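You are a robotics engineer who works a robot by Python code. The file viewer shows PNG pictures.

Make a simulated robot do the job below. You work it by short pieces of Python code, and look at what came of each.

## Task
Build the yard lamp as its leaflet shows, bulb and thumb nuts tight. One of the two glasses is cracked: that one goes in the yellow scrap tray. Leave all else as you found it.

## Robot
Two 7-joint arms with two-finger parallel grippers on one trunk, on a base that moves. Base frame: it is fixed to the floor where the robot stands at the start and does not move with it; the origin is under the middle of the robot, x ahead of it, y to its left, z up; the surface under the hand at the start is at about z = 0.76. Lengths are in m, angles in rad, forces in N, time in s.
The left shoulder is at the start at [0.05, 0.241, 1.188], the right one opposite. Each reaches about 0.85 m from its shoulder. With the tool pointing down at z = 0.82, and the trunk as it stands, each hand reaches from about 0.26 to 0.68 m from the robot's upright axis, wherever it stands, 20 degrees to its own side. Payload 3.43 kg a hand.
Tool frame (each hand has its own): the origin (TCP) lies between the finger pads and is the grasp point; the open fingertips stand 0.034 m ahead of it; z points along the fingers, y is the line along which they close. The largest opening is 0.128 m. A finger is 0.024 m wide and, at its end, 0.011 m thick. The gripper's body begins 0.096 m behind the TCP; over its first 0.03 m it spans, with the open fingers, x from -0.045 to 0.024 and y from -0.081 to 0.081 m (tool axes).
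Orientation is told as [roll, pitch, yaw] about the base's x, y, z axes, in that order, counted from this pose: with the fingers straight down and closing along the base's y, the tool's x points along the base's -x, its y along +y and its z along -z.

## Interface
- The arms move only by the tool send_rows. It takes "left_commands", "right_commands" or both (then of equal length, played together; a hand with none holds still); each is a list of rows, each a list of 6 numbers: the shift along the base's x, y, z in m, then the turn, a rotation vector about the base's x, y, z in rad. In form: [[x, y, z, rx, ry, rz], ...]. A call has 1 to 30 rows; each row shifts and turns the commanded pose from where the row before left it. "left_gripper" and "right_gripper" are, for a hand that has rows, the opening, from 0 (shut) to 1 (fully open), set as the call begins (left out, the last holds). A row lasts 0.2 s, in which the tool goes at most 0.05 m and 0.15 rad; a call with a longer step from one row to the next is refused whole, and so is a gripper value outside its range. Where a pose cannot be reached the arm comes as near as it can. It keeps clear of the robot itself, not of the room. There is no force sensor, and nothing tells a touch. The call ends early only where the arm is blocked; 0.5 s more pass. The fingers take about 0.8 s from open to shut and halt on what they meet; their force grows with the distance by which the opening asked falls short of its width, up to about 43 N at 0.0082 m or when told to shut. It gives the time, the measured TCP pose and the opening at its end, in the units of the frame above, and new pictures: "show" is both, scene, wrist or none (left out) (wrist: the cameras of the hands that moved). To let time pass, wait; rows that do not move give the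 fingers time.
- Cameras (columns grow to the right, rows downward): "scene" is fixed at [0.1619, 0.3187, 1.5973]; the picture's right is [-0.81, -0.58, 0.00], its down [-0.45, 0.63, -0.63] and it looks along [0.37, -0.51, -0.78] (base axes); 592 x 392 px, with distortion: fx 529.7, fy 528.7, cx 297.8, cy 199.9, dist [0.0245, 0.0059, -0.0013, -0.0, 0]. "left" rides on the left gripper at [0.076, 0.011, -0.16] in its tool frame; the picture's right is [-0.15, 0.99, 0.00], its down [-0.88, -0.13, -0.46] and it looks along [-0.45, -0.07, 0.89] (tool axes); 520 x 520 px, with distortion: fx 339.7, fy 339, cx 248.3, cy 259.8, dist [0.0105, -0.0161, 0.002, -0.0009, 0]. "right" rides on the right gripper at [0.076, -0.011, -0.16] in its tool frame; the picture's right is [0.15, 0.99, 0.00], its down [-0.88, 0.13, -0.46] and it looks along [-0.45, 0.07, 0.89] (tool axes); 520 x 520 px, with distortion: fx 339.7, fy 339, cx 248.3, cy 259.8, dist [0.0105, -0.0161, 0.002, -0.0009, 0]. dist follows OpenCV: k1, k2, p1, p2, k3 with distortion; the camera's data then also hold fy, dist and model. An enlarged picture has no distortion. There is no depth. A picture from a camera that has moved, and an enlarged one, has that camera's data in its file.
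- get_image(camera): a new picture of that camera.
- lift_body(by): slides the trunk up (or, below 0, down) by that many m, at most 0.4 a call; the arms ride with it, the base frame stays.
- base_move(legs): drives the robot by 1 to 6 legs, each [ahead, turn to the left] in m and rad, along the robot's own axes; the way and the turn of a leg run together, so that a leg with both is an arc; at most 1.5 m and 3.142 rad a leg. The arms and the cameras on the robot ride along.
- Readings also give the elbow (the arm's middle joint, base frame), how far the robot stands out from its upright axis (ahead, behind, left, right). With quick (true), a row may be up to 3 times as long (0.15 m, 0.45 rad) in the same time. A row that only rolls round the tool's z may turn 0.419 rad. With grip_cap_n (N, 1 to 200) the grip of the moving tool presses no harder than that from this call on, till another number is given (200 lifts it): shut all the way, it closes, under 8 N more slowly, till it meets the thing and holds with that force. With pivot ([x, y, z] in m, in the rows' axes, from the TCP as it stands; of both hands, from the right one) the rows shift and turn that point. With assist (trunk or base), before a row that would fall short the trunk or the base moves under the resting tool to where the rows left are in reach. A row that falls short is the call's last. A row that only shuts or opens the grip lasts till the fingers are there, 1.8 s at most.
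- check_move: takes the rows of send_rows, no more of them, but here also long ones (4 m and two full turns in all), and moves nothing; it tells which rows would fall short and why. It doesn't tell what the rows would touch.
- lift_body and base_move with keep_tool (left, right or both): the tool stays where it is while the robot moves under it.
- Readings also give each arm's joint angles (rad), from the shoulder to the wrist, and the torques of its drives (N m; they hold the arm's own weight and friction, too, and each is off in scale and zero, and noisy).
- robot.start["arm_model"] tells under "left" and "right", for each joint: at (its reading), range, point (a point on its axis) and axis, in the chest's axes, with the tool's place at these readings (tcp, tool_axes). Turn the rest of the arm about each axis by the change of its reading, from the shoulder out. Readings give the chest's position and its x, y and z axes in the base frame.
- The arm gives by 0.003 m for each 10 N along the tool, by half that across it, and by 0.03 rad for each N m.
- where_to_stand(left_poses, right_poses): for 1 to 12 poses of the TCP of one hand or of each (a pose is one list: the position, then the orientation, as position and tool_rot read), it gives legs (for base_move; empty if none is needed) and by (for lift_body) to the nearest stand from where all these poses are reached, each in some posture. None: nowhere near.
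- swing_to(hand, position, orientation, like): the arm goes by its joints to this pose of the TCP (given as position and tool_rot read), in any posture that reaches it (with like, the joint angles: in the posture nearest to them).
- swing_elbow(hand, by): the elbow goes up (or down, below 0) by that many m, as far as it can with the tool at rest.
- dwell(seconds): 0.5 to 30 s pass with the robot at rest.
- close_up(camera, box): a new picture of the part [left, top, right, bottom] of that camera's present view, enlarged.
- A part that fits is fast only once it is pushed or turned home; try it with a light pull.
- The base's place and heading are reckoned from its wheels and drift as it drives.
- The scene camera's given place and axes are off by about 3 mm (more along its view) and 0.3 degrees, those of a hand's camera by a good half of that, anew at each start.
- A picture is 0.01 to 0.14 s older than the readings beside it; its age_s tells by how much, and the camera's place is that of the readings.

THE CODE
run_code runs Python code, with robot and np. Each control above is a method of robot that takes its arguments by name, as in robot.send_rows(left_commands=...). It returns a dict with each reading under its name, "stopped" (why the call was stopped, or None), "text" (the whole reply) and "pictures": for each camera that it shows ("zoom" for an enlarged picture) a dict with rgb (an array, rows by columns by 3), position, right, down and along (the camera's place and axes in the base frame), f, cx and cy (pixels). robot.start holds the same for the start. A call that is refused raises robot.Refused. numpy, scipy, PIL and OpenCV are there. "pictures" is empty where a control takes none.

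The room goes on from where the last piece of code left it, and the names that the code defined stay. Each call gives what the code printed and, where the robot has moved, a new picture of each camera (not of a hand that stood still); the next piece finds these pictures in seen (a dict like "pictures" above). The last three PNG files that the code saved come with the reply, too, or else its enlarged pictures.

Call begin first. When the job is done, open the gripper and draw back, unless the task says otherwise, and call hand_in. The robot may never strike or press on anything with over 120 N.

Request:
begin()

```text
The code runs in /workdir/runs/start0.
clock: 0.0
left_position: [0.5209, 0.1884, 0.9928]
left_tool_rot: [-0.001, 0.0, 0.002]
left_width: 0.128
left_joint angles: [1.463, 0.595, -1.278, 1.489, 1.461, -1.794, 0.869]
left_joint torques: [14.99, -0.12, 6.4, 0.71, 0.19, -0.05, -0.09]
left_elbow: [0.317, 0.3984, 1.1687]
right_position: [0.5152, -0.2415, 0.8091]
right_tool_rot: [-0.001, 0.001, 0.0]
right_width: 0.1282
right_joint angles: [0.593, 0.183, -0.222, 1.428, 0.3, -1.972, 0.206]
right_joint torques: [13.8, 0.97, 1.76, 6.16, 0.08, 0.04, -0.01]
right_elbow: [0.237, -0.2949, 0.9433]
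trunk travel left (down, up): [-0.359, 0.042]
robot x, y, heading: [0.002, -0.0013, -0.002]
stands out: [0.569, 0.28, 0.469, 0.351]
chest position: [-0.0008, 0.0005, 1.1883]
chest axes: [[1.0, 0.0, 0.0], [0.0, 1.0, 0.0], [0.0, 0.0, 1.0]]
at 0 s; pictures: scene, right, left
```

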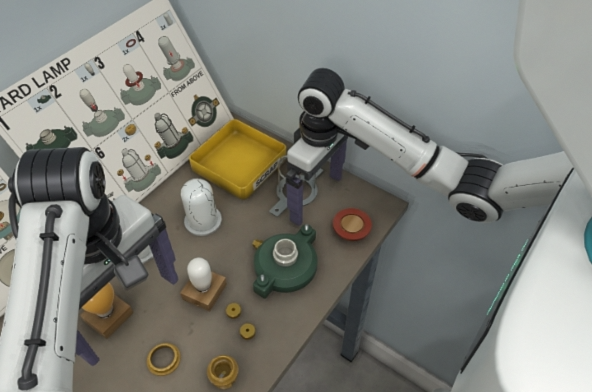

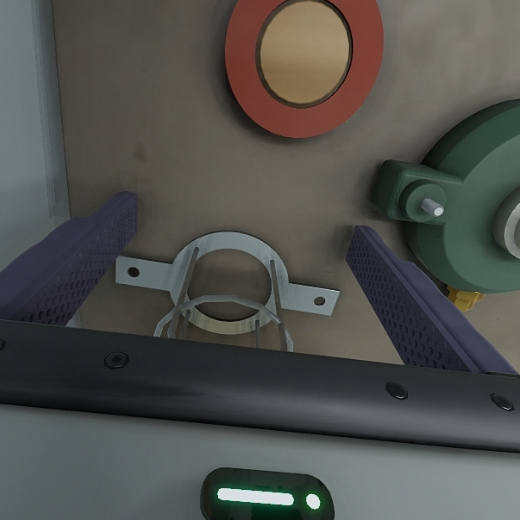

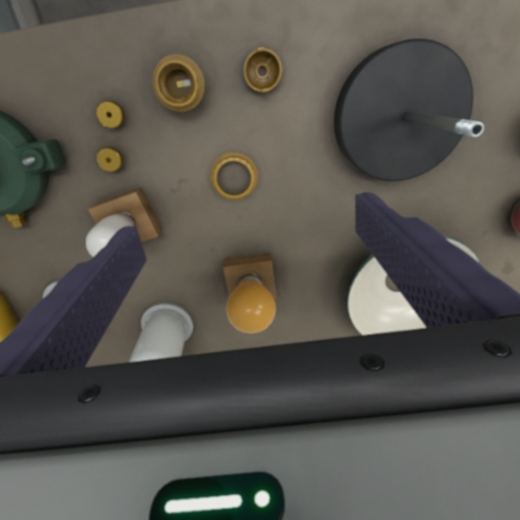

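```python
print(robot.start.keys())
print(robot.start['text'])
print(robot.start['arm_model'])
r=robot.close_up(camera='scene', box=[0,0,240,200])
print(r['text'])
r=robot.close_up(camera='scene', box=[140,130,400,330])
```

```text
dict_keys(['stopped', 'text', 'clock', 'left_position', 'left_tool_rot', 'left_width', 'left_joint angles', 'left_joint torques', 'left_elbow', 'right_position', 'right_tool_rot', 'right_width', 'right_joint angles', 'right_joint torques', 'right_elbow', 'trunk travel left (down, up)', 'robot x, y, heading', 'stands out', 'chest position', 'chest axes', 'pictures', 'arm_model'])
clock: 0.0
left_position: [0.5209, 0.1884, 0.9928]
left_tool_rot: [-0.001, 0.0, 0.002]
left_width: 0.128
left_joint angles: [1.463, 0.595, -1.278, 1.489, 1.461, -1.794, 0.869]
left_joint torques: [14.99, -0.12, 6.4, 0.71, 0.19, -0.05, -0.09]
left_elbow: [0.317, 0.3984, 1.1687]
right_position: [0.5152, -0.2415, 0.8091]
right_tool_rot: [-0.001, 0.001, 0.0]
right_width: 0.1282
right_joint angles: [0.593, 0.183, -0.222, 1.428, 0.3, -1.972, 0.206]
right_joint torques: [13.8, 0.97, 1.76, 6.16, 0.08, 0.04, -0.01]
right_elbow: [0.237, -0.2949, 0.9433]
trunk travel left (down, up): [-0.359, 0.042]
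robot x, y, heading: [0.002, -0.0013, -0.002]
stands out: [0.569, 0.28, 0.469, 0.351]
chest position: [-0.0008, 0.0005, 1.1883]
chest axes: [[1.0, 0.0, 0.0], [0.0, 1.0, 0.0], [0.0, 0.0, 1.0]]
{'left': {'at': [1.46241, 0.59498, -1.27758, 1.48807, 1.45997, -1.79385, 0.86917], 'range': [[-1.15192, 2.96706], [-0.40143, 2.56563], [-2.56563, 2.56563], [0.03491, 2.51327], [-2.86234, 2.86234], [-2.00713, 2.00713], [-3.00197, 3.00197]], 'point': [[0.05, 0.1768, 0.0], [0.05, 0.2412, 0.0], [0.1266, 0.2933, -0.0083], [0.3165, 0.399, -0.0232], [0.3926, 0.3401, -0.0041], [0.5212, 0.1884, 0.041], [0.5212, 0.1884, -0.014]], 'axis': [[0.0, -1.0, 0.0], [0.1081, 0.0, 0.9941], [-0.8233, -0.5605, 0.0895], [0.0575, -0.2393, -0.9692], [-0.6308, 0.7438, -0.2211], [-0.7627, -0.6467, 0.0004], [0.0004, 0.0001, 1.0]], 'slides': [False, False, False, False, False, False, False], 'tcp': [0.5211, 0.1884, -0.195], 'tool_axes': [[-1.0, -0.0017, 0.0004], [-0.0017, 1.0, -0.0001], [-0.0004, -0.0001, -1.0]]}, 'right': {'at': [0.59359, 0.18413, -0.22253, 1.42838, 0.2995, -1.97292, 0.20665], 'range': [[-1.15192, 2.96706], [-0.40143, 2.56563], [-2.56563, 2.56563], [0.03491, 2.51327], [-2.86234, 2.86234], [-2.00713, 2.00713], [-3.00197, 3.00197]], 'point': [[0.05, -0.1767, 0.0], [0.05, -0.2411, 0.0], [0.1011, -0.2582, -0.0758], [0.2371, -0.2936, -0.2424], [0.3321, -0.2797, -0.2224], [0.5158, -0.2412, -0.1426], [0.5158, -0.2412, -0.1976]], 'axis': [[0.0, -1.0, 0.0], [-0.8289, 0.0, -0.5594], [0.5499, -0.1831, -0.8149], [0.083, -0.9589, 0.2714], [0.9007, 0.1887, 0.3913], [0.2051, -0.9787, -0.0001], [-0.0001, 0.0001, -1.0]], 'slides': [False, False, False, False, False, False, False], 'tcp': [0.5158, -0.2412, -0.3786], 'tool_axes': [[-1.0, 0.0, 0.0001], [0.0, 1.0, 0.0001], [-0.0001, 0.0001, -1.0]]}}
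1.97 times; it has an f, cx and cy of its own
at 0 s; pictures: 002_zoom.png, 003_zoom.png
```

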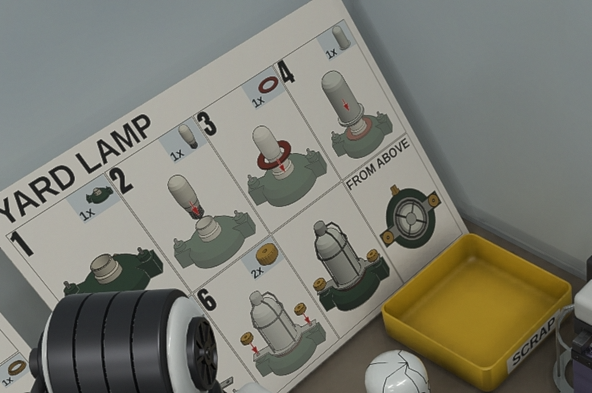

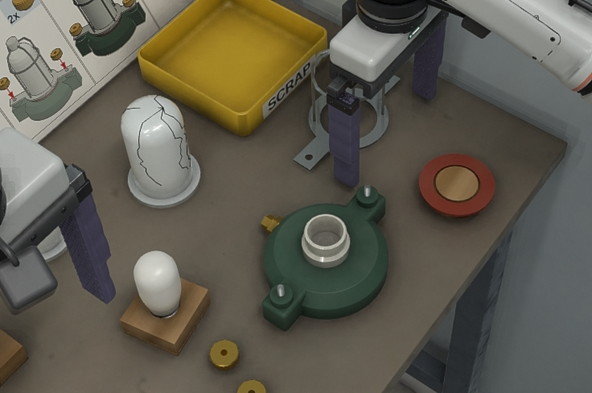

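```python
import cv2, numpy as np
from PIL import Image
from scipy.spatial.transform import Rotation as Rot
np.set_printoptions(precision=4, suppress=True)
P0=robot.start['pictures']
for k,v in P0.items():
    print(k,{a:(b if a!='rgb' else b.shape) for a,b in v.items()})
def ray(p,u,v):
    f=p['f']; fy=p.get('fy',f)
    if 'dist' in p and p['dist'] is not None:
        K=np.array([[f,0,p['cx']],[0,fy,p['cy']],[0,0,1.]])
        xy=cv2.undistortPoints(np.array([[[u,v]]],float),K,np.array(p['dist'],float))[0,0]
    else:
        xy=[(u-p['cx'])/f,(v-p['cy'])/fy]
    d=np.array(p['right'])*xy[0]+np.array(p['down'])*xy[1]+np.array(p['along'])
    return np.array(p['position'],float),d/np.linalg.norm(d)
def onz(p,u,v,z):
    o,d=ray(p,u,v); return o+d*(z-o[2])/d[2]
def proj(p,X):
    X=np.atleast_2d(np.array(X,float))-np.array(p['position'])
    c=np.stack([X@np.array(p['right']),X@np.array(p['down']),X@np.array(p['along'])],1)
    f=p['f']; fy=p.get('fy',f)
    K=np.array([[f,0,p['cx']],[0,fy,p['cy']],[0,0,1.]])
    dist=np.array(p['dist'],float) if p.get('dist') is not None else np.zeros(5)
    return cv2.projectPoints(c,np.zeros(3),np.zeros(3),K,dist)[0][:,0,:]
def tri(obs):
    A=np.zeros((3,3));b=np.zeros(3);rs=[]
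    for p,u,v in obs:
        o,d=ray(p,u,v);M=np.eye(3)-np.outer(d,d);A+=M;b+=M@o;rs.append((o,M))
    X=np.linalg.solve(A,b)
    return X,[float(np.linalg.norm(M@(X-o))) for o,M in rs]
S,R,L=P0['scene'],P0['right'],P0['left']
print('cage ring',onz(R,228,283,0.765), 'holes',onz(R,134,271,0.763),onz(R,320,300,0.763))
print('stud',tri([(S,308,229),(R,437,210)]))
print('gasket',tri([(S,352,223),(R,304,52)]))
print('stud2',tri([(S,264,279),(L,27,161)]))
print('nut',tri([(S,234,310),(L,109,160)]),tri([(S,248,330),(L,109,114)]))
r=robot.close_up(camera='scene', box=[110,0,230,110])
r=robot.close_up(camera='scene', box=[20,50,160,160])
r=robot.close_up(camera='scene', box=[100,85,230,200])
```

```text
scene {'position': array([0.1619, 0.3187, 1.5973]), 'right': array([-0.8123, -0.5832,  0.    ]), 'down': array([-0.4542,  0.6327, -0.6272]), 'along': array([ 0.3658, -0.5095, -0.7789]), 'f': 529.7, 'cx': 297.8, 'cy': 199.9, 'fy': 528.7, 'dist': array([ 0.0245,  0.0059, -0.0013, -0.    ,  0.    ]), 'model': 'radial', 'age_s': 0.037, 'rgb': (392, 592, 3)}
right {'position': array([ 0.4396, -0.2519,  0.9677]), 'right': array([-0.1463,  0.9892,  0.0001]), 'down': array([0.8808, 0.1302, 0.4554]), 'along': array([ 0.4504,  0.0667, -0.8904]), 'f': 339.7, 'cx': 248.3, 'cy': 259.8, 'fy': 339.0, 'dist': array([ 0.0105, -0.0161,  0.002 , -0.0009,  0.    ]), 'model': 'radial', 'age_s': 0.05, 'rgb': (520, 520, 3)}
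left {'position': array([0.4454, 0.2009, 1.1523]), 'right': array([0.1449, 0.9895, 0.    ]), 'down': array([ 0.8801, -0.129 ,  0.4568]), 'along': array([ 0.452 , -0.0662, -0.8896]), 'f': 339.7, 'cx': 248.3, 'cy': 259.8, 'fy': 339.0, 'dist': array([ 0.0105, -0.0161,  0.002 , -0.0009,  0.    ]), 'model': 'radial', 'age_s': 0.034, 'rgb': (520, 520, 3)}
cage ring [ 0.5621 -0.248   0.765 ] holes [ 0.5631 -0.313   0.763 ] [ 0.5678 -0.1807  0.763 ]
stud (array([ 0.4784, -0.1527,  0.8082]), [0.001007808021042771, 0.0010078080210426524])
gasket (array([ 0.4241, -0.2275,  0.786 ]), [0.002633009534534599, 0.002633009534534479])
stud2 (array([ 0.4786, -0.0234,  0.809 ]), [0.0011249682974393725, 0.0011249682974392161])
nut (array([0.4944, 0.0418, 0.7774]), [0.0004577063437119736, 0.0004577063437118758]) (array([0.4503, 0.0583, 0.7822]), [0.0008777237215066513, 0.0008777237215066199])
at 0 s; pictures: 004_zoom.png, 005_zoom.png, 006_zoom.png
```

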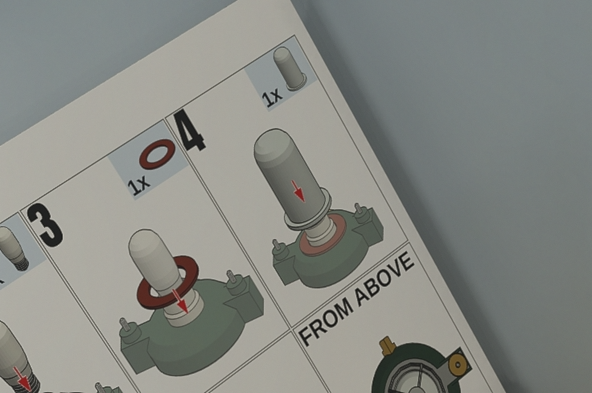

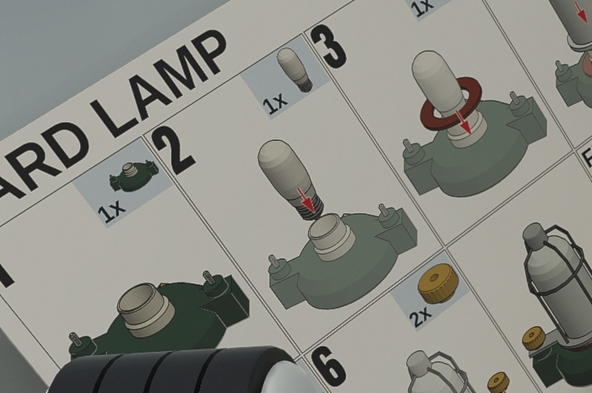

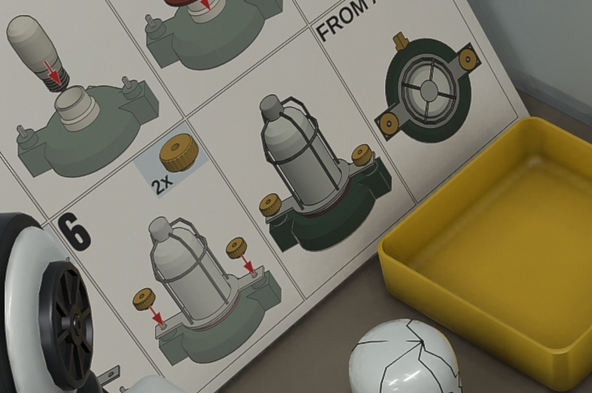

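```python
R0=np.diag([-1.,1,-1])
state={'last':robot.start}
def upd(r):
    state['last']=r; return r
def pose(h):
    r=state['last']; return np.array(r[h+'_position']), Rot.from_euler('xyz',r[h+'_tool_rot']).as_matrix()@R0
def brief(r):
    s=''
    for h in ('left','right'):
        if h+'_position' in r: s+=f"{h}: {np.array(r[h+'_position'])} rot {np.array(r[h+'_tool_rot'])} w {r[h+'_width']} | "
    print(s,'t',r.get('clock'),'stopped',r['stopped'])
r=robot.send_rows(right_commands=[[0,0,0.04,0,0,0]]*5,left_commands=[[-0.02,0.035,0.01,0,0,0]]*5,show='both')
upd(r);print(r['text'])
```

```text
clock: 0.8
left_position: [0.5131, 0.1999, 0.9958]
left_tool_rot: [-0.001, 0.002, 0.002]
left_width: 0.128
left_joint angles: [1.457, 0.637, -1.264, 1.531, 1.468, -1.808, 0.869]
left_joint torques: [14.92, -0.02, 6.49, 1.01, 0.27, -0.01, -0.08]
left_elbow: [0.3101, 0.4088, 1.1635]
right_position: [0.5147, -0.2355, 0.8222]
right_tool_rot: [0.006, 0.004, 0.004]
right_width: 0.1282
right_joint angles: [0.616, 0.211, -0.26, 1.449, 0.36, -1.998, 0.25]
right_joint torques: [14.17, 1.74, 2.1, 5.92, 0.14, -0.06, -0.03]
right_elbow: [0.2408, -0.3017, 0.9513]
left joints allow a turn about the tool's z of: [3.84, -2.094]
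right joints allow a turn about the tool's z of: [2.793, -3.665]
trunk travel left (down, up): [-0.359, 0.043]
robot x, y, heading: [0.0021, -0.0014, -0.002]
stands out: [0.562, 0.28, 0.481, 0.36]
chest position: [-0.0005, 0.0013, 1.1871]
chest axes: [[1.0, 0.0, -0.0002], [0.0, 1.0, -0.0008], [0.0002, 0.0008, 1.0]]
stopped in row 2 (right hand): the arm was blocked; the commanded pose is now the measured one
at 1 s; pictures: scene, right, left
```

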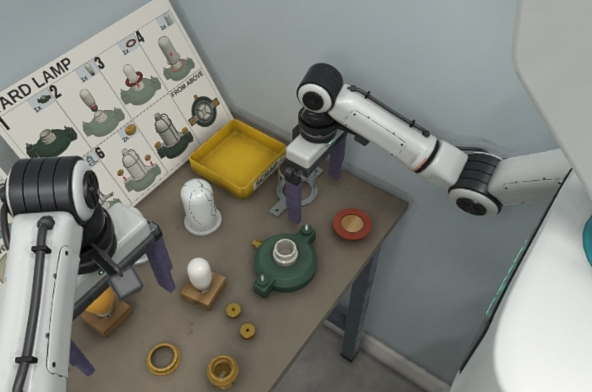

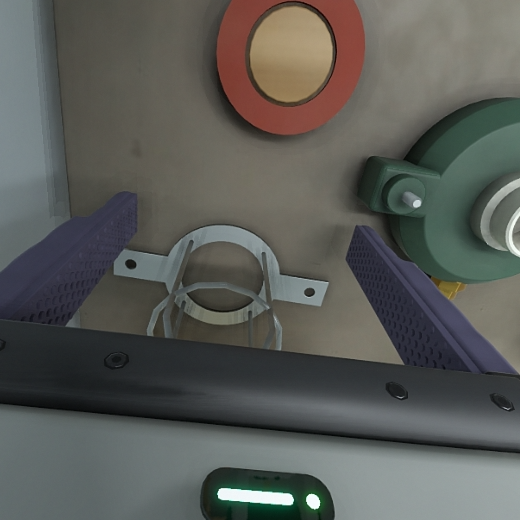

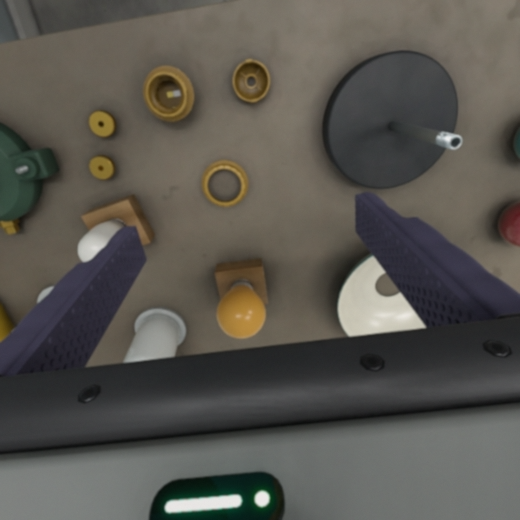

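```python
S,R,L=seen['scene'],seen['right'],seen['left']
print('table right edge',onz(R,55,0,0.76),onz(R,67,215,0.76),onz(S,408,203,0.76))
print('table front edge',onz(S,408,203,0.76),onz(S,272,390,0.76),onz(L,0,38,0.76),onz(L,180,10,0.76))
print('wall base',onz(S,365,348,0.0),onz(S,440,390,0.0),onz(S,365,335,0.08),onz(S,445,380,0.08))
print('tray',onz(S,235,120,0.79),onz(S,190,160,0.79),onz(S,241,186,0.79),onz(S,286,148,0.79))
print('leaflet bottom',onz(S,235,118,0.76),onz(S,140,205,0.76))
r=robot.close_up(camera='scene', box=[380,100,592,300])
r=robot.close_up(camera='scene', box=[40,130,160,230])
```

```text
table right edge [ 0.4138 -0.3535  0.76  ] [ 0.5351 -0.3571  0.76  ] [ 0.3698 -0.3521  0.76  ]
table front edge [ 0.3698 -0.3521  0.76  ] [0.3639 0.1068 0.76  ] [ 0.3599 -0.0227  0.76  ] [0.3646 0.1575 0.76  ]
wall base [ 0.3892 -0.3614  0.    ] [ 0.1395 -0.3795  0.    ] [ 0.3993 -0.363   0.08  ] [ 0.1416 -0.379   0.08  ]
tray [ 0.7878 -0.3136  0.79  ] [ 0.7854 -0.1653  0.79  ] [ 0.6541 -0.1722  0.79  ] [ 0.6441 -0.3099  0.79  ]
leaflet bottom [ 0.8154 -0.3423  0.76  ] [ 0.8049 -0.0333  0.76  ]
at 1 s; pictures: 009_zoom.png, 010_zoom.png
```

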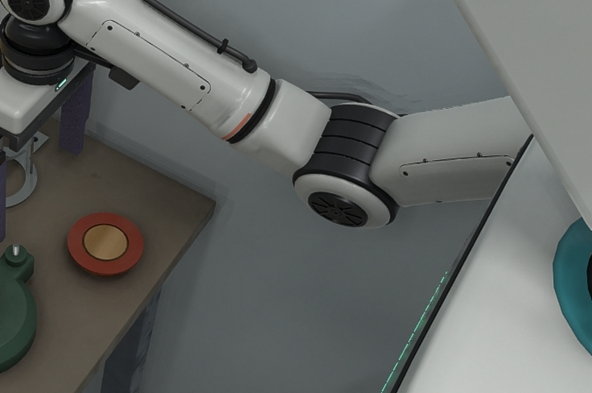

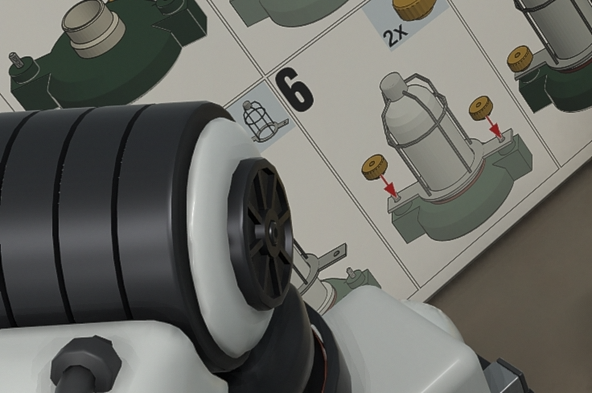

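```python
AM=robot.start['arm_model']
def fk(h,q):
    m=AM[h]; T=np.eye(4); pts=[]
    for i in range(7):
        a=np.array(m['axis'][i]);a=a/np.linalg.norm(a);p=np.array(m['point'][i])
        pts.append(T[:3,:3]@p+T[:3,3])
        Rm=Rot.from_rotvec(a*(q[i]-m['at'][i])).as_matrix()
        Ti=np.eye(4);Ti[:3,:3]=Rm;Ti[:3,3]=p-Rm@p
        T=T@Ti
    tcp=T[:3,:3]@np.array(m['tcp'])+T[:3,3]
    ax=T[:3,:3]@np.array(m['tool_axes']).T
    return tcp,ax,np.array(pts)
r=state['last']
t,a,p=fk('right',r['right_joint angles']);print(t+r['chest position'],p+r['chest position'])
r=upd(robot.send_rows(right_commands=[[0,0.004,0,0,-0.02,0]]*2))
print(r['text'])
print(robot.check_move(right_commands=[[0,0,0.05,0,-0.2,0]])['text'])
```

```text
[ 0.5144 -0.2357  0.821 ] [[ 0.0495 -0.1754  1.1871]
 [ 0.0495 -0.2398  1.1871]
 [ 0.102  -0.2593  1.1129]
 [ 0.241  -0.2998  0.95  ]
 [ 0.335  -0.283   0.9726]
 [ 0.515  -0.2373  1.057 ]
 [ 0.5148 -0.2369  1.002 ]]
clock: 1.6
left_position: [0.5129, 0.2002, 0.9961]
left_tool_rot: [-0.001, 0.0, 0.002]
left_width: 0.128
left_joint angles: [1.457, 0.637, -1.264, 1.531, 1.468, -1.806, 0.871]
left_joint torques: [14.49, -0.24, 6.33, 0.52, 0.19, -0.05, -0.11]
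left_elbow: [0.3101, 0.4088, 1.1635]
right_position: [0.5151, -0.2283, 0.8212]
right_tool_rot: [0.007, -0.041, 0.001]
right_width: 0.1282
right_joint angles: [0.585, 0.204, -0.267, 1.506, 0.344, -1.977, 0.271]
right_joint torques: [13.83, 0.93, 2.17, 6.02, 0.1, 0.18, 0.0]
right_elbow: [0.2343, -0.299, 0.9413]
right joints allow a turn about the tool's z of: [2.793, -3.665]
trunk travel left (down, up): [-0.359, 0.043]
robot x, y, heading: [0.002, -0.0013, -0.002]
stands out: [0.562, 0.28, 0.481, 0.358]
chest position: [0.0005, -0.0017, 1.187]
chest axes: [[1.0, 0.0, 0.0], [0.0, 1.0, -0.0001], [0.0, 0.0001, 1.0]]
every row is in reach
at 2 s; pictures: scene, right
```

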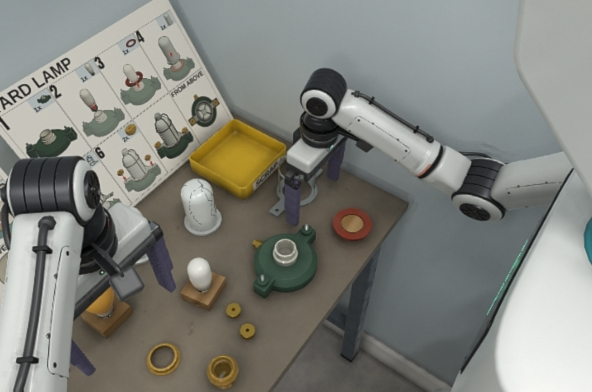

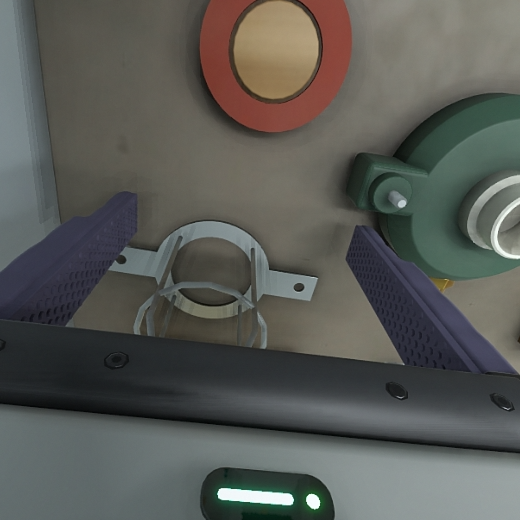

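```python
r=upd(robot.send_rows(right_commands=[[-0.004,0.002,0,0,-0.05,0]]*2))
brief(r);print(r['right_elbow'],r['stands out'],r['right_joint angles'])
r=upd(robot.swing_elbow(hand='right',by=-0.01))
print(r['text'])
```

```text
left: [0.5142 0.2033 0.9956] rot [-0.004  0.004  0.001] w 0.128 | right: [ 0.5085 -0.2194  0.823 ] rot [ 0.006 -0.141  0.006] w 0.1282 |  t 2.4 stopped None
[0.2135, -0.3014, 0.9333] [0.562, 0.28, 0.483, 0.36] [0.497, 0.216, -0.267, 1.649, 0.319, -1.93, 0.295]
clock: 3.1
left_position: [0.5134, 0.1993, 0.9971]
left_tool_rot: [0.0, -0.001, 0.001]
left_width: 0.128
left_joint angles: [1.457, 0.635, -1.262, 1.531, 1.468, -1.808, 0.871]
left_joint torques: [14.62, 0.51, 6.45, 0.49, 0.25, 0.04, -0.14]
left_elbow: [0.3103, 0.409, 1.1661]
right_position: [0.506, -0.225, 0.8217]
right_tool_rot: [0.009, -0.137, 0.004]
right_width: 0.1282
right_joint angles: [0.48, 0.141, -0.185, 1.648, 0.22, -1.953, 0.209]
right_joint torques: [12.58, 1.47, 1.3, 5.96, -0.02, 0.16, 0.05]
right_elbow: [0.2075, -0.2798, 0.9213]
trunk travel left (down, up): [-0.359, 0.043]
robot x, y, heading: [0.0019, -0.0015, -0.002]
stands out: [0.562, 0.28, 0.481, 0.336]
chest position: [-0.0005, 0.0001, 1.1878]
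chest axes: [[1.0, -0.0003, -0.0001], [0.0003, 1.0, -0.0004], [0.0001, 0.0004, 1.0]]
at 3 s; pictures: scene, right
```

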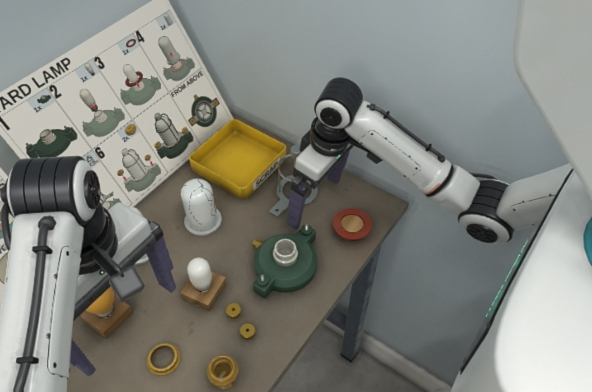

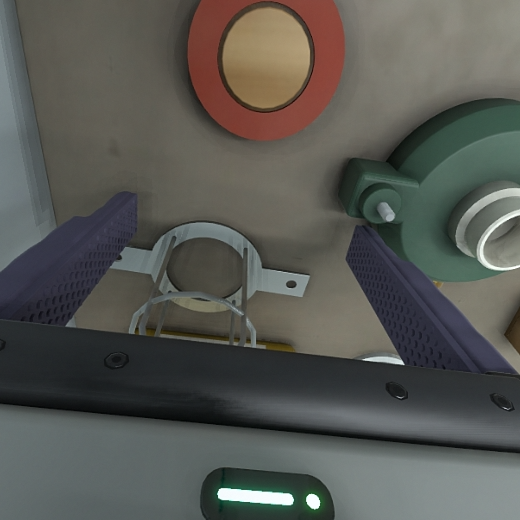

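```python
def plan(h,pos=None,Rm=None,step=0.03,rstep=0.12,start=None):
    p0,Ra=start if start is not None else pose(h)
    pos=p0 if pos is None else np.array(pos,float); Rm=Ra if Rm is None else Rm
    d=pos-p0; rv=Rot.from_matrix(Rm@Ra.T).as_rotvec()
    n=int(max(1,np.ceil(np.linalg.norm(d)/step),np.ceil(np.linalg.norm(rv)/rstep)))
    return [list(np.r_[d/n,rv/n])]*n
def ori(roll=0,pitch=0,yaw=0): return Rot.from_euler('xyz',[roll,pitch,yaw]).as_matrix()@R0
r=upd(robot.lift_body(by=0.04));brief(r)
rows=plan('left',[0.42,0.30,1.12],ori(0,-0.35,1.57))
print(len(rows),robot.check_move(left_commands=rows)['text'])
r=upd(robot.send_rows(left_commands=rows));print(r['text'])
```

```text
left: [0.5134 0.1999 1.0358] rot [ 0.    -0.001  0.001] w 0.128 | right: [ 0.5063 -0.2245  0.8603] rot [ 0.006 -0.136  0.002] w 0.1282 |  t 4.2 stopped None
14 every row is in reach
clock: 7.4
left_position: [0.4208, 0.2997, 1.1185]
left_tool_rot: [0.0, -0.348, 1.572]
left_width: 0.128
left_joint angles: [2.171, 0.831, -1.953, 1.899, 1.77, -1.812, 2.532]
left_joint torques: [10.89, -3.43, 6.14, -2.54, 0.05, -0.41, -0.14]
left_elbow: [0.2368, 0.4585, 1.346]
right_position: [0.5063, -0.2245, 0.8607]
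right_tool_rot: [0.007, -0.137, 0.004]
right_width: 0.1282
right_joint angles: [0.478, 0.14, -0.183, 1.646, 0.215, -1.951, 0.208]
right_joint torques: [12.24, 0.61, 1.5, 6.06, 0.03, 0.19, 0.0]
right_elbow: [0.2072, -0.2774, 0.9661]
left joints allow a turn about the tool's z of: [5.411, -0.524]
trunk travel left (down, up): [-0.399, 0.003]
robot x, y, heading: [0.002, -0.0013, -0.002]
stands out: [0.537, 0.28, 0.527, 0.335]
chest position: [-0.0002, 0.0008, 1.2268]
chest axes: [[1.0, 0.0, 0.0], [0.0, 1.0, -0.0002], [0.0, 0.0002, 1.0]]
at 7 s; pictures: scene, right, left
```

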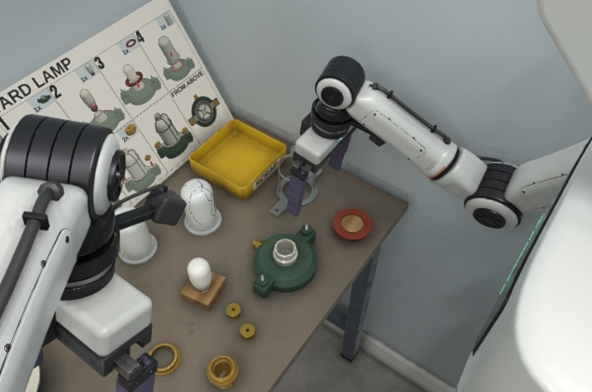

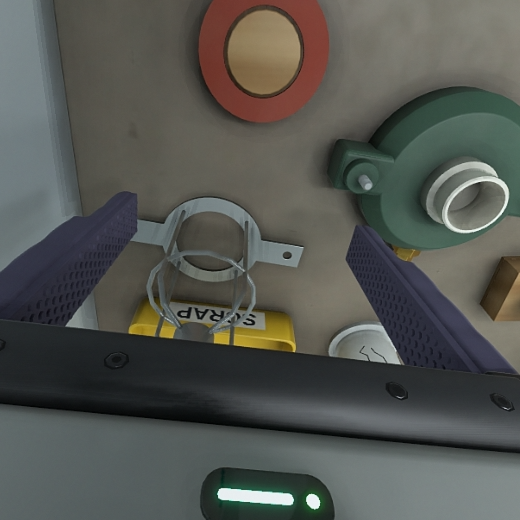

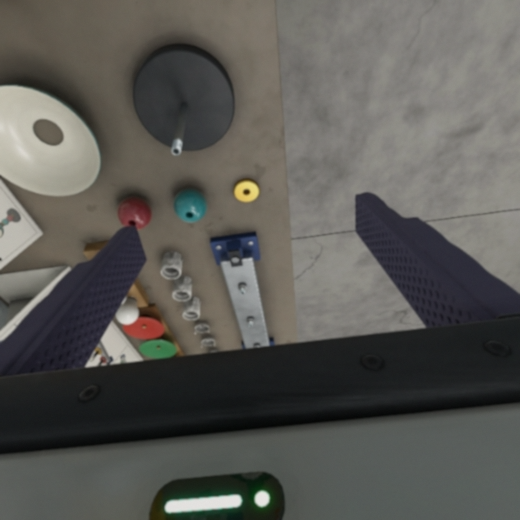

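```python
rows=plan('left',[0.28,0.52,1.10],ori(0,0,0))
print(len(rows),robot.check_move(left_commands=rows)['text'])
r=upd(robot.send_rows(left_commands=rows));brief(r)
rows=plan('left',[0.2,0.56,1.10],ori(0,-0.45,-3.0))
print(len(rows),robot.check_move(left_commands=rows)['text'])
r=upd(robot.send_rows(left_commands=rows));print(r['text'])
r=robot.close_up(camera='scene', box=[0,110,160,260])
```

```text
14 every row is in reach
left: [0.2797 0.519  1.1024] rot [-0.004 -0.001 -0.006] w 0.128 | right: [ 0.5064 -0.2246  0.8606] rot [ 0.007 -0.137  0.004] w 0.1282 |  t 10.7 stopped None
25 every row is in reach
clock: 16.1
left_position: [0.1999, 0.5567, 1.1003]
left_tool_rot: [-0.007, -0.447, -2.96]
left_width: 0.128
left_joint angles: [0.674, 1.929, -0.677, 1.735, 1.897, -1.998, -3.016]
left_joint torques: [2.72, 9.4, 6.25, -1.99, 0.19, -0.56, -0.06]
left_elbow: [0.0015, 0.538, 1.3096]
right_position: [0.5068, -0.2236, 0.8618]
right_tool_rot: [0.007, -0.137, 0.004]
right_width: 0.1282
right_joint angles: [0.482, 0.141, -0.185, 1.648, 0.216, -1.957, 0.209]
right_joint torques: [12.66, 0.88, 1.38, 6.06, 0.03, 0.22, 0.0]
right_elbow: [0.2125, -0.2806, 0.9632]
left joints allow a turn about the tool's z of: [0.0, -6.283]
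trunk travel left (down, up): [-0.399, 0.003]
robot x, y, heading: [0.002, -0.0013, -0.002]
stands out: [0.537, 0.28, 0.647, 0.335]
chest position: [0.0001, 0.0003, 1.2272]
chest axes: [[1.0, 0.0, 0.0], [0.0, 1.0, 0.0], [0.0, 0.0, 1.0]]
at 16 s; pictures: scene, left, 025_zoom.png
```

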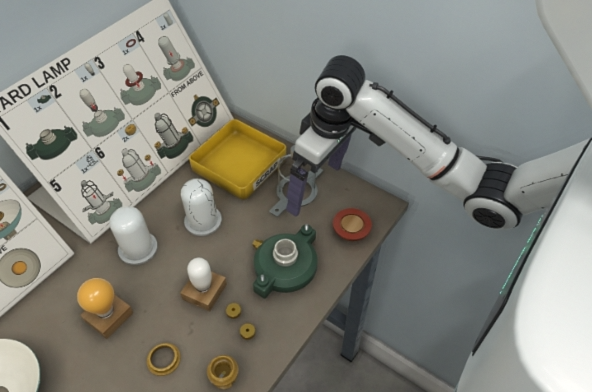

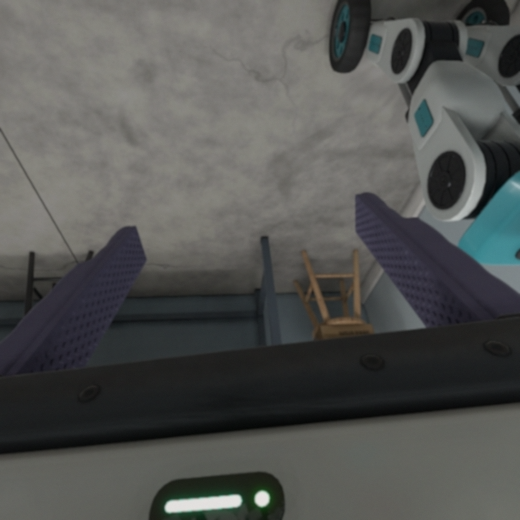

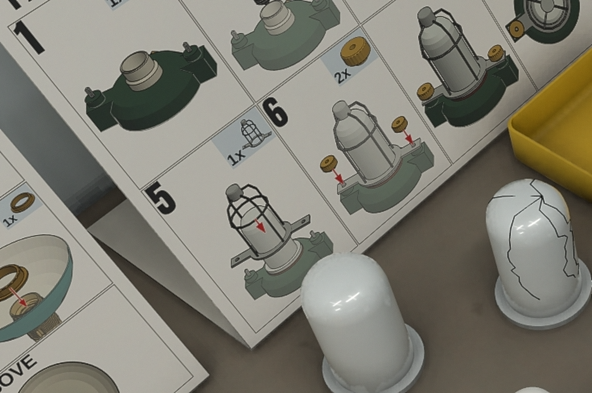

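```python
S,L=seen['scene'],seen['left']
S_init=S
print('stool',onz(L,305,251,0),onz(L,357,251,0),'bench leg',onz(L,264,237,0))
print('wheel',onz(L,345,70,0.1),onz(L,335,35,0.1),onz(L,345,0,0.1),onz(L,480,10,0.1),onz(L,350,35,0.0))
print('wall',onz(L,420,190,0),onz(L,365,285,0))
for n,(u,v,z) in dict(goodglass=(138,249,0.765),cracked=(203,220,0.765),bulbblock=(203,290,0.78),socket=(285,247,0.83),orange=(96,294,0.84)).items():
    print(n,onz(S,u,v,z))
r=robot.close_up(camera='left', box=[300,0,520,220])
r=robot.close_up(camera='scene', box=[100,170,240,310])
r=robot.close_up(camera='scene', box=[230,200,380,310])
```

```text
stool [-1.1619  0.1064  0.    ] [-1.1691 -0.2024  0.    ] bench leg [-1.0357  0.3539  0.    ]
wheel [-0.1289  0.1791  0.1   ] [-0.0322  0.2354  0.1   ] [0.0534 0.2286 0.1   ] [ 0.0466 -0.1684  0.1   ] [-0.0641  0.1567  0.    ]
wall [-0.708  -0.3717  0.    ] [-1.5355 -0.3691  0.    ]
goodglass [0.7268 0.045  0.765 ]
cracked [ 0.6739 -0.0765  0.765 ]
bulbblock [0.5621 0.0442 0.78  ]
socket [ 0.479  -0.0848  0.83  ]
orange [0.6667 0.1691 0.84  ]
at 16 s; pictures: 027_zoom.png, 028_zoom.png, 029_zoom.png
```

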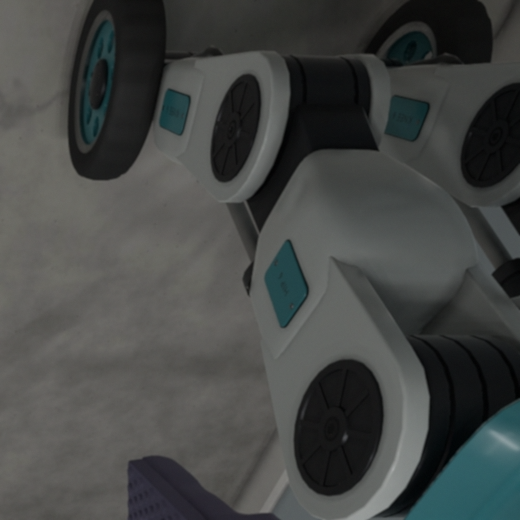

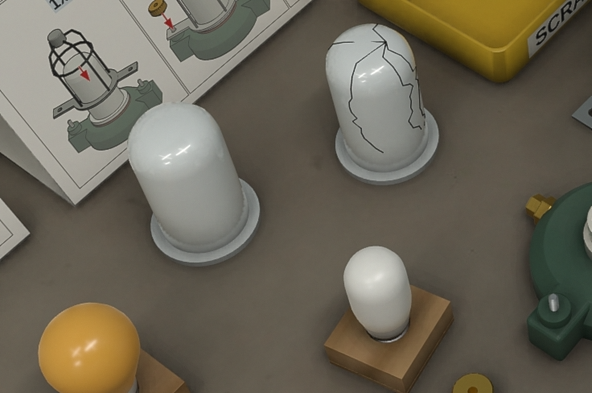

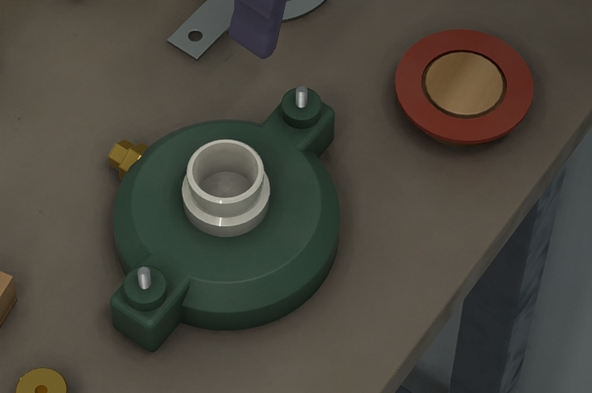

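```python
print('pole top',onz(P0['left'],478,128,0.95),onz(P0['left'],478,128,0.9),onz(P0['left'],478,128,0.98),'pole foot',onz(P0['left'],406,115,0.775))
rows=plan('left',[0.30,0.50,1.12],ori(0,0,-1.0))
r=upd(robot.send_rows(left_commands=rows));brief(r)
rows=plan('left',[0.38,0.30,1.12],ori(0,0,0))
r=upd(robot.send_rows(left_commands=rows));brief(r)
print(r['stands out'])
r=upd(robot.base_move(legs=[[-0.12,0.0]]));print(r['text'])
```

```text
pole top [0.4845 0.325  0.95  ] [0.4941 0.3557 0.9   ] [0.4787 0.3066 0.98  ] pole foot [0.4949 0.3571 0.775 ]
left: [0.2997 0.5016 1.1182] rot [ 0.001 -0.001 -0.997] w 0.128 | right: [ 0.5069 -0.2238  0.8617] rot [ 0.007 -0.137  0.004] w 0.1282 |  t 20.0 stopped None
left: [0.3789 0.2991 1.1217] rot [ 0.001 -0.001 -0.003] w 0.128 | right: [ 0.5067 -0.2236  0.8618] rot [ 0.007 -0.137  0.004] w 0.1282 |  t 22.2 stopped None
[0.537, 0.28, 0.52, 0.335]
clock: 23.7
left_position: [0.2619, 0.2996, 1.1197]
left_tool_rot: [-0.002, -0.002, -0.004]
left_width: 0.128
left_joint angles: [-0.276, 2.391, 0.349, 2.023, 2.288, -1.225, 0.583]
left_joint torques: [8.31, 5.74, 4.42, -3.69, 0.14, 0.03, -0.09]
left_elbow: [0.0126, 0.4486, 1.4423]
right_position: [0.3886, -0.2241, 0.862]
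right_tool_rot: [0.007, -0.137, 0.004]
right_width: 0.1282
right_joint angles: [0.482, 0.141, -0.185, 1.648, 0.216, -1.955, 0.209]
right_joint torques: [12.5, 0.67, 1.54, 6.21, 0.06, 0.2, 0.01]
right_elbow: [0.0928, -0.2803, 0.9618]
trunk travel left (down, up): [-0.398, 0.003]
robot x, y, heading: [-0.1163, 0.0016, -0.001]
stands out: [0.537, 0.28, 0.521, 0.335]
chest position: [-0.1177, 0.0007, 1.2257]
chest axes: [[1.0, 0.0009, 0.0006], [-0.0009, 1.0, 0.0], [-0.0006, 0.0, 1.0]]
at 24 s; pictures: scene, right, left
```

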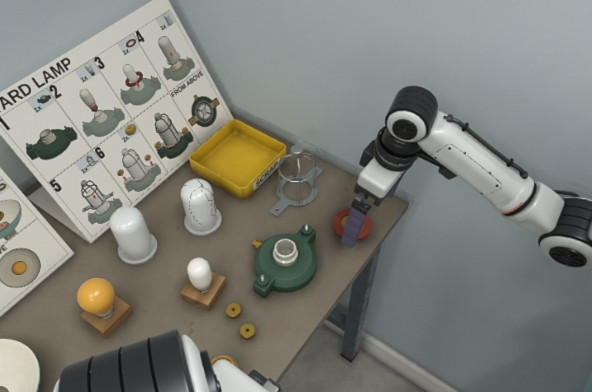

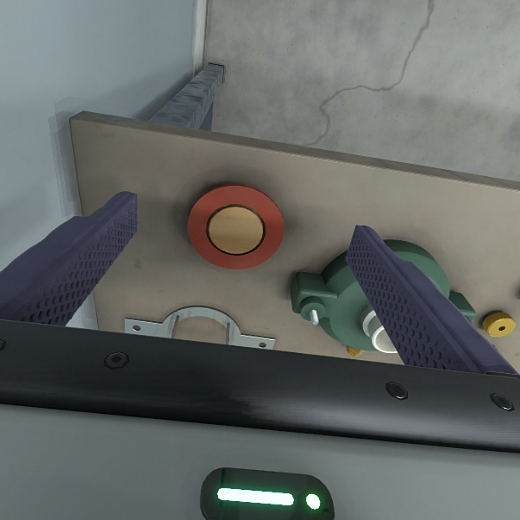

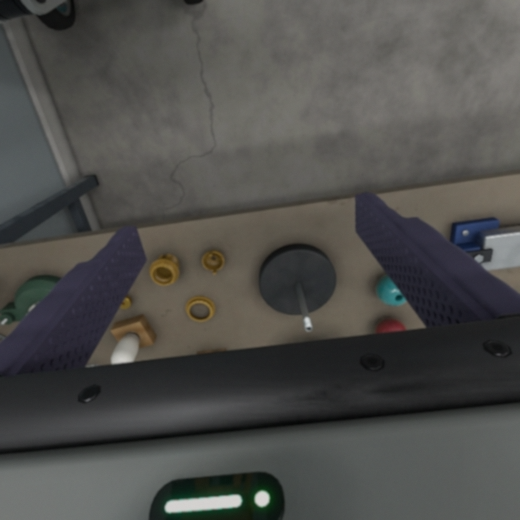

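```python
r=upd(robot.base_move(legs=[[-0.18,0.0],[0,0.7]]));print(r['text'])
```

```text
clock: 27.2
left_position: [-0.1836, 0.4713, 1.1211]
left_tool_rot: [-0.003, -0.004, 0.666]
left_width: 0.128
left_joint angles: [-0.274, 2.389, 0.349, 2.021, 2.288, -1.227, 0.583]
left_joint torques: [7.57, 5.73, 4.63, -4.27, 0.2, -0.13, -0.09]
left_elbow: [-0.4677, 0.4357, 1.4451]
right_position: [0.2425, 0.1392, 0.8617]
right_tool_rot: [0.007, -0.138, 0.672]
right_width: 0.1282
right_joint angles: [0.482, 0.141, -0.185, 1.646, 0.216, -1.955, 0.209]
right_joint torques: [12.22, 1.14, 1.77, 6.01, 0.15, 0.3, -0.04]
right_elbow: [0.0433, -0.0903, 0.9655]
trunk travel left (down, up): [-0.398, 0.003]
robot x, y, heading: [-0.2966, 0.0023, 0.67]
stands out: [0.538, 0.28, 0.521, 0.335]
chest position: [-0.2946, 0.0001, 1.2267]
chest axes: [[0.7841, 0.6206, -0.0001], [-0.6206, 0.7841, 0.0002], [0.0002, -0.0001, 1.0]]
at 27 s; pictures: scene, right, left
```

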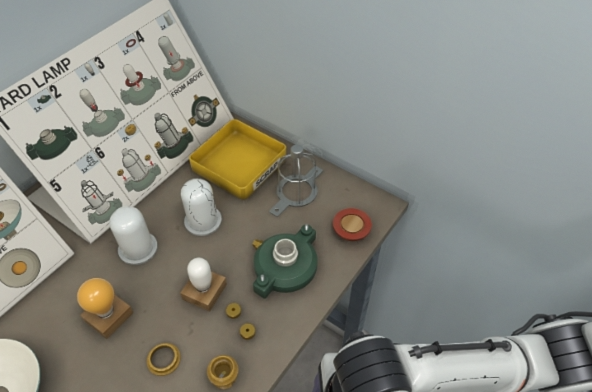

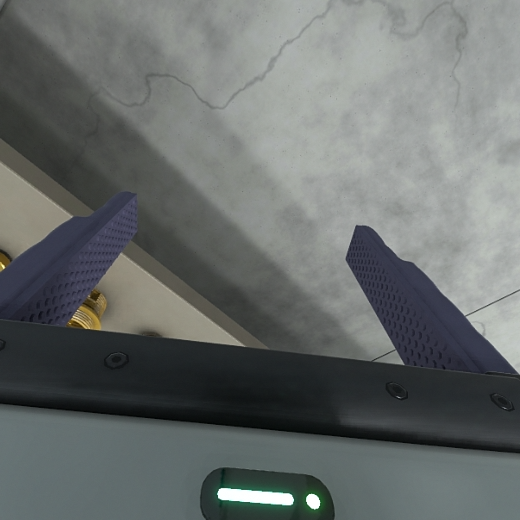

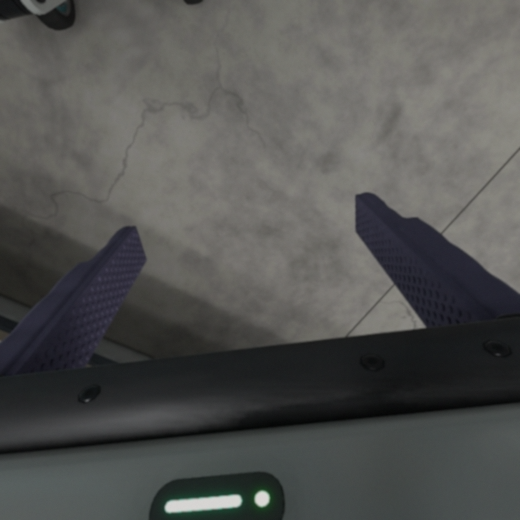

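```python
Z={}
Z['cage']=robot.close_up(camera='scene', box=[240,130,380,245])['pictures']['zoom']
Z['base']=robot.close_up(camera='scene', box=[215,215,335,345])['pictures']['zoom']
Z['leaf']=robot.close_up(camera='scene', box=[140,85,230,165])['pictures']['zoom']
S_clear=seen['scene']
rows=plan('right',[0.19,0.12,1.05],ori(0,0,0.67))
print(robot.check_move(right_commands=rows)['text'])
r=upd(robot.send_rows(right_commands=rows));print(r['text'])
```

```text
every row is in reach
clock: 29.0
left_position: [-0.184, 0.4713, 1.1209]
left_tool_rot: [-0.001, -0.004, 0.666]
left_width: 0.128
left_joint angles: [-0.276, 2.391, 0.349, 2.023, 2.286, -1.225, 0.583]
left_joint torques: [8.19, 4.72, 4.42, -3.83, 0.18, -0.05, -0.1]
left_elbow: [-0.4677, 0.4308, 1.4442]
right_position: [0.1891, 0.1189, 1.0517]
right_tool_rot: [0.004, 0.0, 0.671]
right_width: 0.1282
right_joint angles: [1.25, 0.693, -0.953, 1.812, 1.412, -2.016, 1.005]
right_joint torques: [13.22, 0.93, 6.06, 1.47, 0.19, -0.02, -0.03]
right_elbow: [0.1991, -0.1544, 1.1588]
right joints allow a turn about the tool's z of: [1.92, -4.014]
trunk travel left (down, up): [-0.398, 0.003]
robot x, y, heading: [-0.2966, 0.0023, 0.67]
stands out: [0.499, 0.28, 0.521, 0.5]
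chest position: [-0.2931, -0.0002, 1.2281]
chest axes: [[0.7839, 0.621, 0.0], [-0.621, 0.7839, 0.0002], [0.0001, -0.0001, 1.0]]
at 29 s; pictures: scene, right, 036_zoom.png, 037_zoom.png, 038_zoom.png
```

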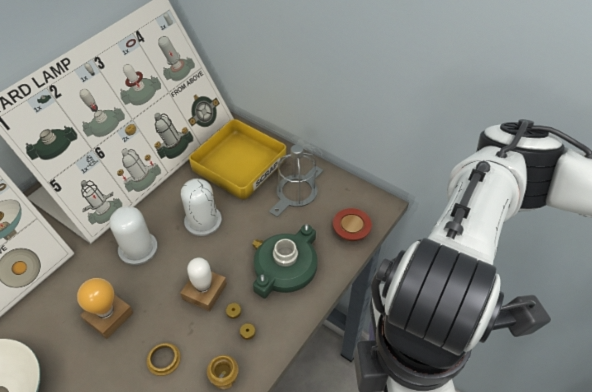

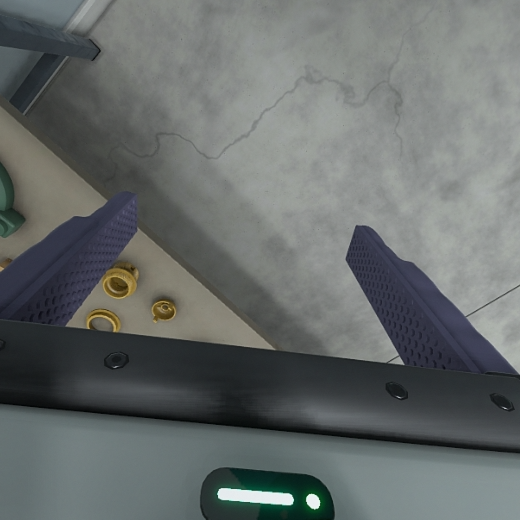

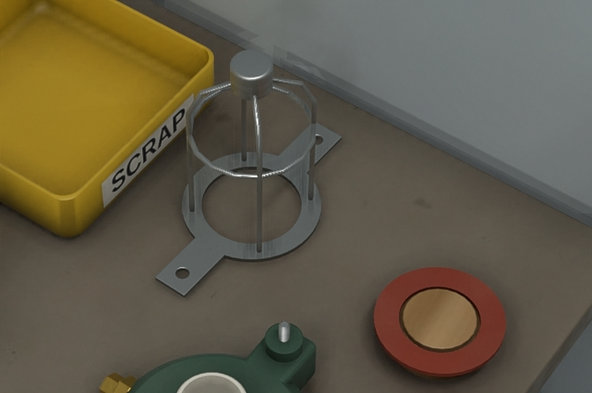

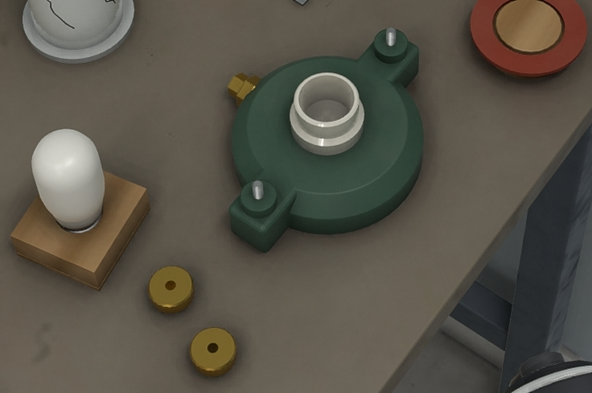

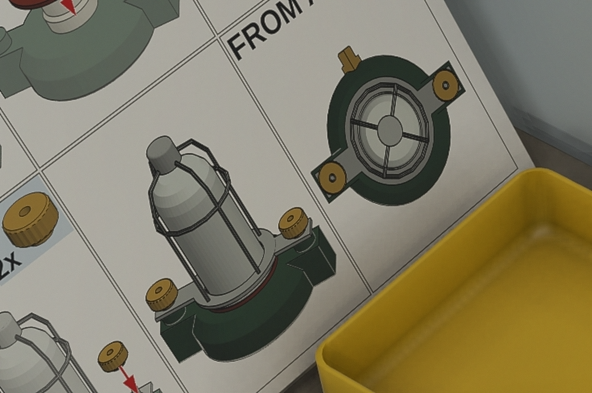

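```python
r=upd(robot.base_move(legs=[[0.39,0.0],[0,-0.72]]));print(r['text'])
```

```text
clock: 33.6
left_position: [0.3992, 0.5224, 1.1205]
left_tool_rot: [-0.002, -0.004, -0.047]
left_width: 0.128
left_joint angles: [-0.276, 2.391, 0.349, 2.023, 2.286, -1.225, 0.585]
left_joint torques: [8.57, 4.82, 4.38, -4.02, 0.16, -0.13, -0.14]
left_elbow: [0.1604, 0.682, 1.4447]
right_position: [0.4518, 0.0124, 1.0513]
right_tool_rot: [0.003, 0.004, -0.04]
right_width: 0.1282
right_joint angles: [1.251, 0.689, -0.951, 1.808, 1.412, -2.018, 1.004]
right_joint torques: [13.29, 1.63, 5.83, 2.16, 0.05, 0.12, -0.02]
right_elbow: [0.2793, -0.2017, 1.1599]
trunk travel left (down, up): [-0.399, 0.002]
robot x, y, heading: [0.0078, 0.2394, -0.039]
stands out: [0.5, 0.28, 0.521, 0.499]
chest position: [0.0098, 0.2385, 1.2268]
chest axes: [[0.9991, -0.0426, -0.0001], [0.0426, 0.9991, 0.0001], [0.0, -0.0001, 1.0]]
at 34 s; pictures: scene, right, left
```

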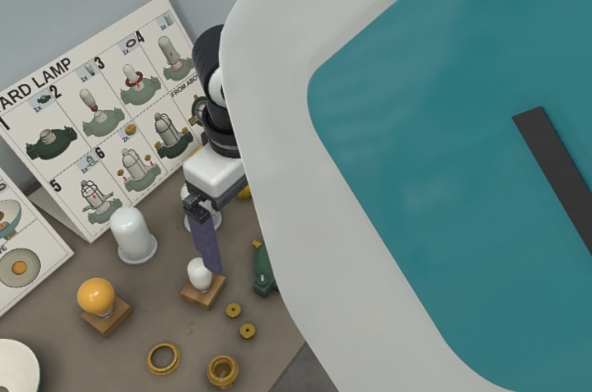

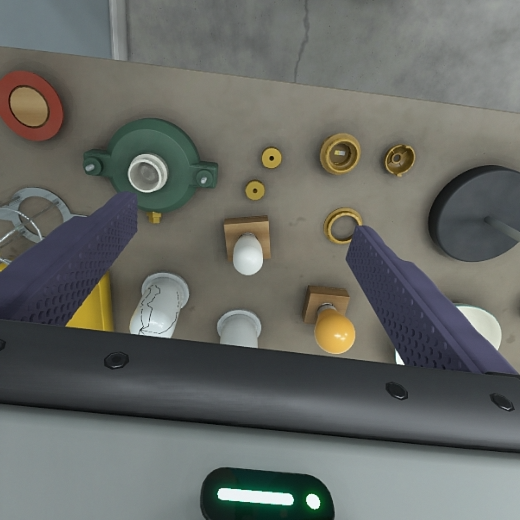

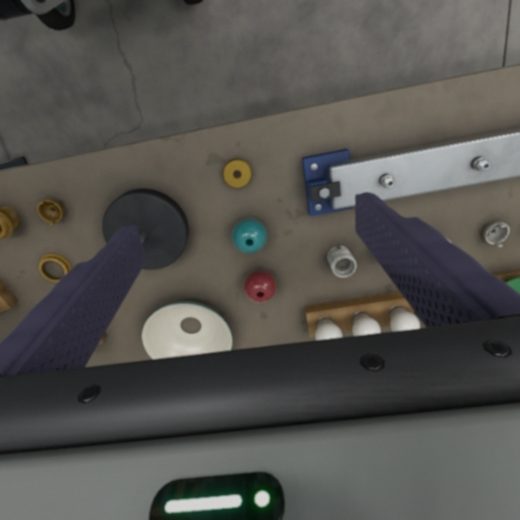

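```python
import time
print({a:(b if a!='rgb' else b.shape) for a,b in Z['base'].items()})
WALL=-0.36
def elbow_ok(r): 
    return r['right_elbow'][1]-0.065-WALL
def go(h,pos=None,Rm=None,step=0.03,rstep=0.12,grip=None,fix=0,show=None,**kw):
    rows=plan(h,pos,Rm,step,rstep)
    p0,Ra=pose(h)
    tp=p0 if pos is None else np.array(pos,float); tR=Ra if Rm is None else Rm
    for i in range(0,len(rows),30):
        a={h+'_commands':rows[i:i+30]}
        if grip is not None: a[h+'_gripper']=grip
        r=upd(robot.send_rows(**a,**kw))
        if r['stopped']: print('STOPPED',r['stopped']); return r
    for k in range(fix):
        p,Ra=pose(h)
        if np.linalg.norm(p-tp)<0.0004 and np.linalg.norm(Rot.from_matrix(tR@Ra.T).as_rotvec())<0.003: break
        r=upd(robot.send_rows(**{h+'_commands':plan(h,tp,tR)}))
        if r['stopped']: print('STOPPED',r['stopped']); return r
    return r
r=go('right',[0.49,-0.03,0.97],ori(0,0,0));print(r['text'])
```

```text
{'position': array([0.1619, 0.3187, 1.5973]), 'right': array([-0.8123, -0.5832,  0.    ]), 'down': array([-0.4542,  0.6327, -0.6272]), 'along': array([ 0.3658, -0.5095, -0.7789]), 'f': 1597.4, 'cx': 364.5, 'cy': -45.7, 'age_s': 0.048, 'rgb': (393, 592, 3)}
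clock: 35.0
left_position: [0.3992, 0.5225, 1.1205]
left_tool_rot: [-0.002, -0.004, -0.049]
left_width: 0.128
left_joint angles: [-0.276, 2.391, 0.351, 2.021, 2.286, -1.227, 0.583]
left_joint torques: [7.7, 5.68, 4.62, -4.07, 0.2, -0.08, -0.11]
left_elbow: [0.1572, 0.6825, 1.4447]
right_position: [0.4901, -0.0318, 0.969]
right_tool_rot: [0.001, 0.0, 0.003]
right_width: 0.1282
right_joint angles: [1.213, 0.78, -1.141, 1.653, 1.332, -1.758, 0.75]
right_joint torques: [14.35, 2.38, 6.34, 2.44, 0.01, 0.05, 0.03]
right_elbow: [0.2607, -0.2192, 1.1583]
right joints allow a turn about the tool's z of: [2.269, -3.665]
trunk travel left (down, up): [-0.399, 0.002]
robot x, y, heading: [0.0078, 0.2394, -0.04]
stands out: [0.54, 0.28, 0.522, 0.518]
chest position: [0.0096, 0.2387, 1.2264]
chest axes: [[0.9991, -0.0429, 0.0001], [0.0429, 0.9991, -0.0001], [-0.0001, 0.0001, 1.0]]
at 35 s; pictures: scene, right
```

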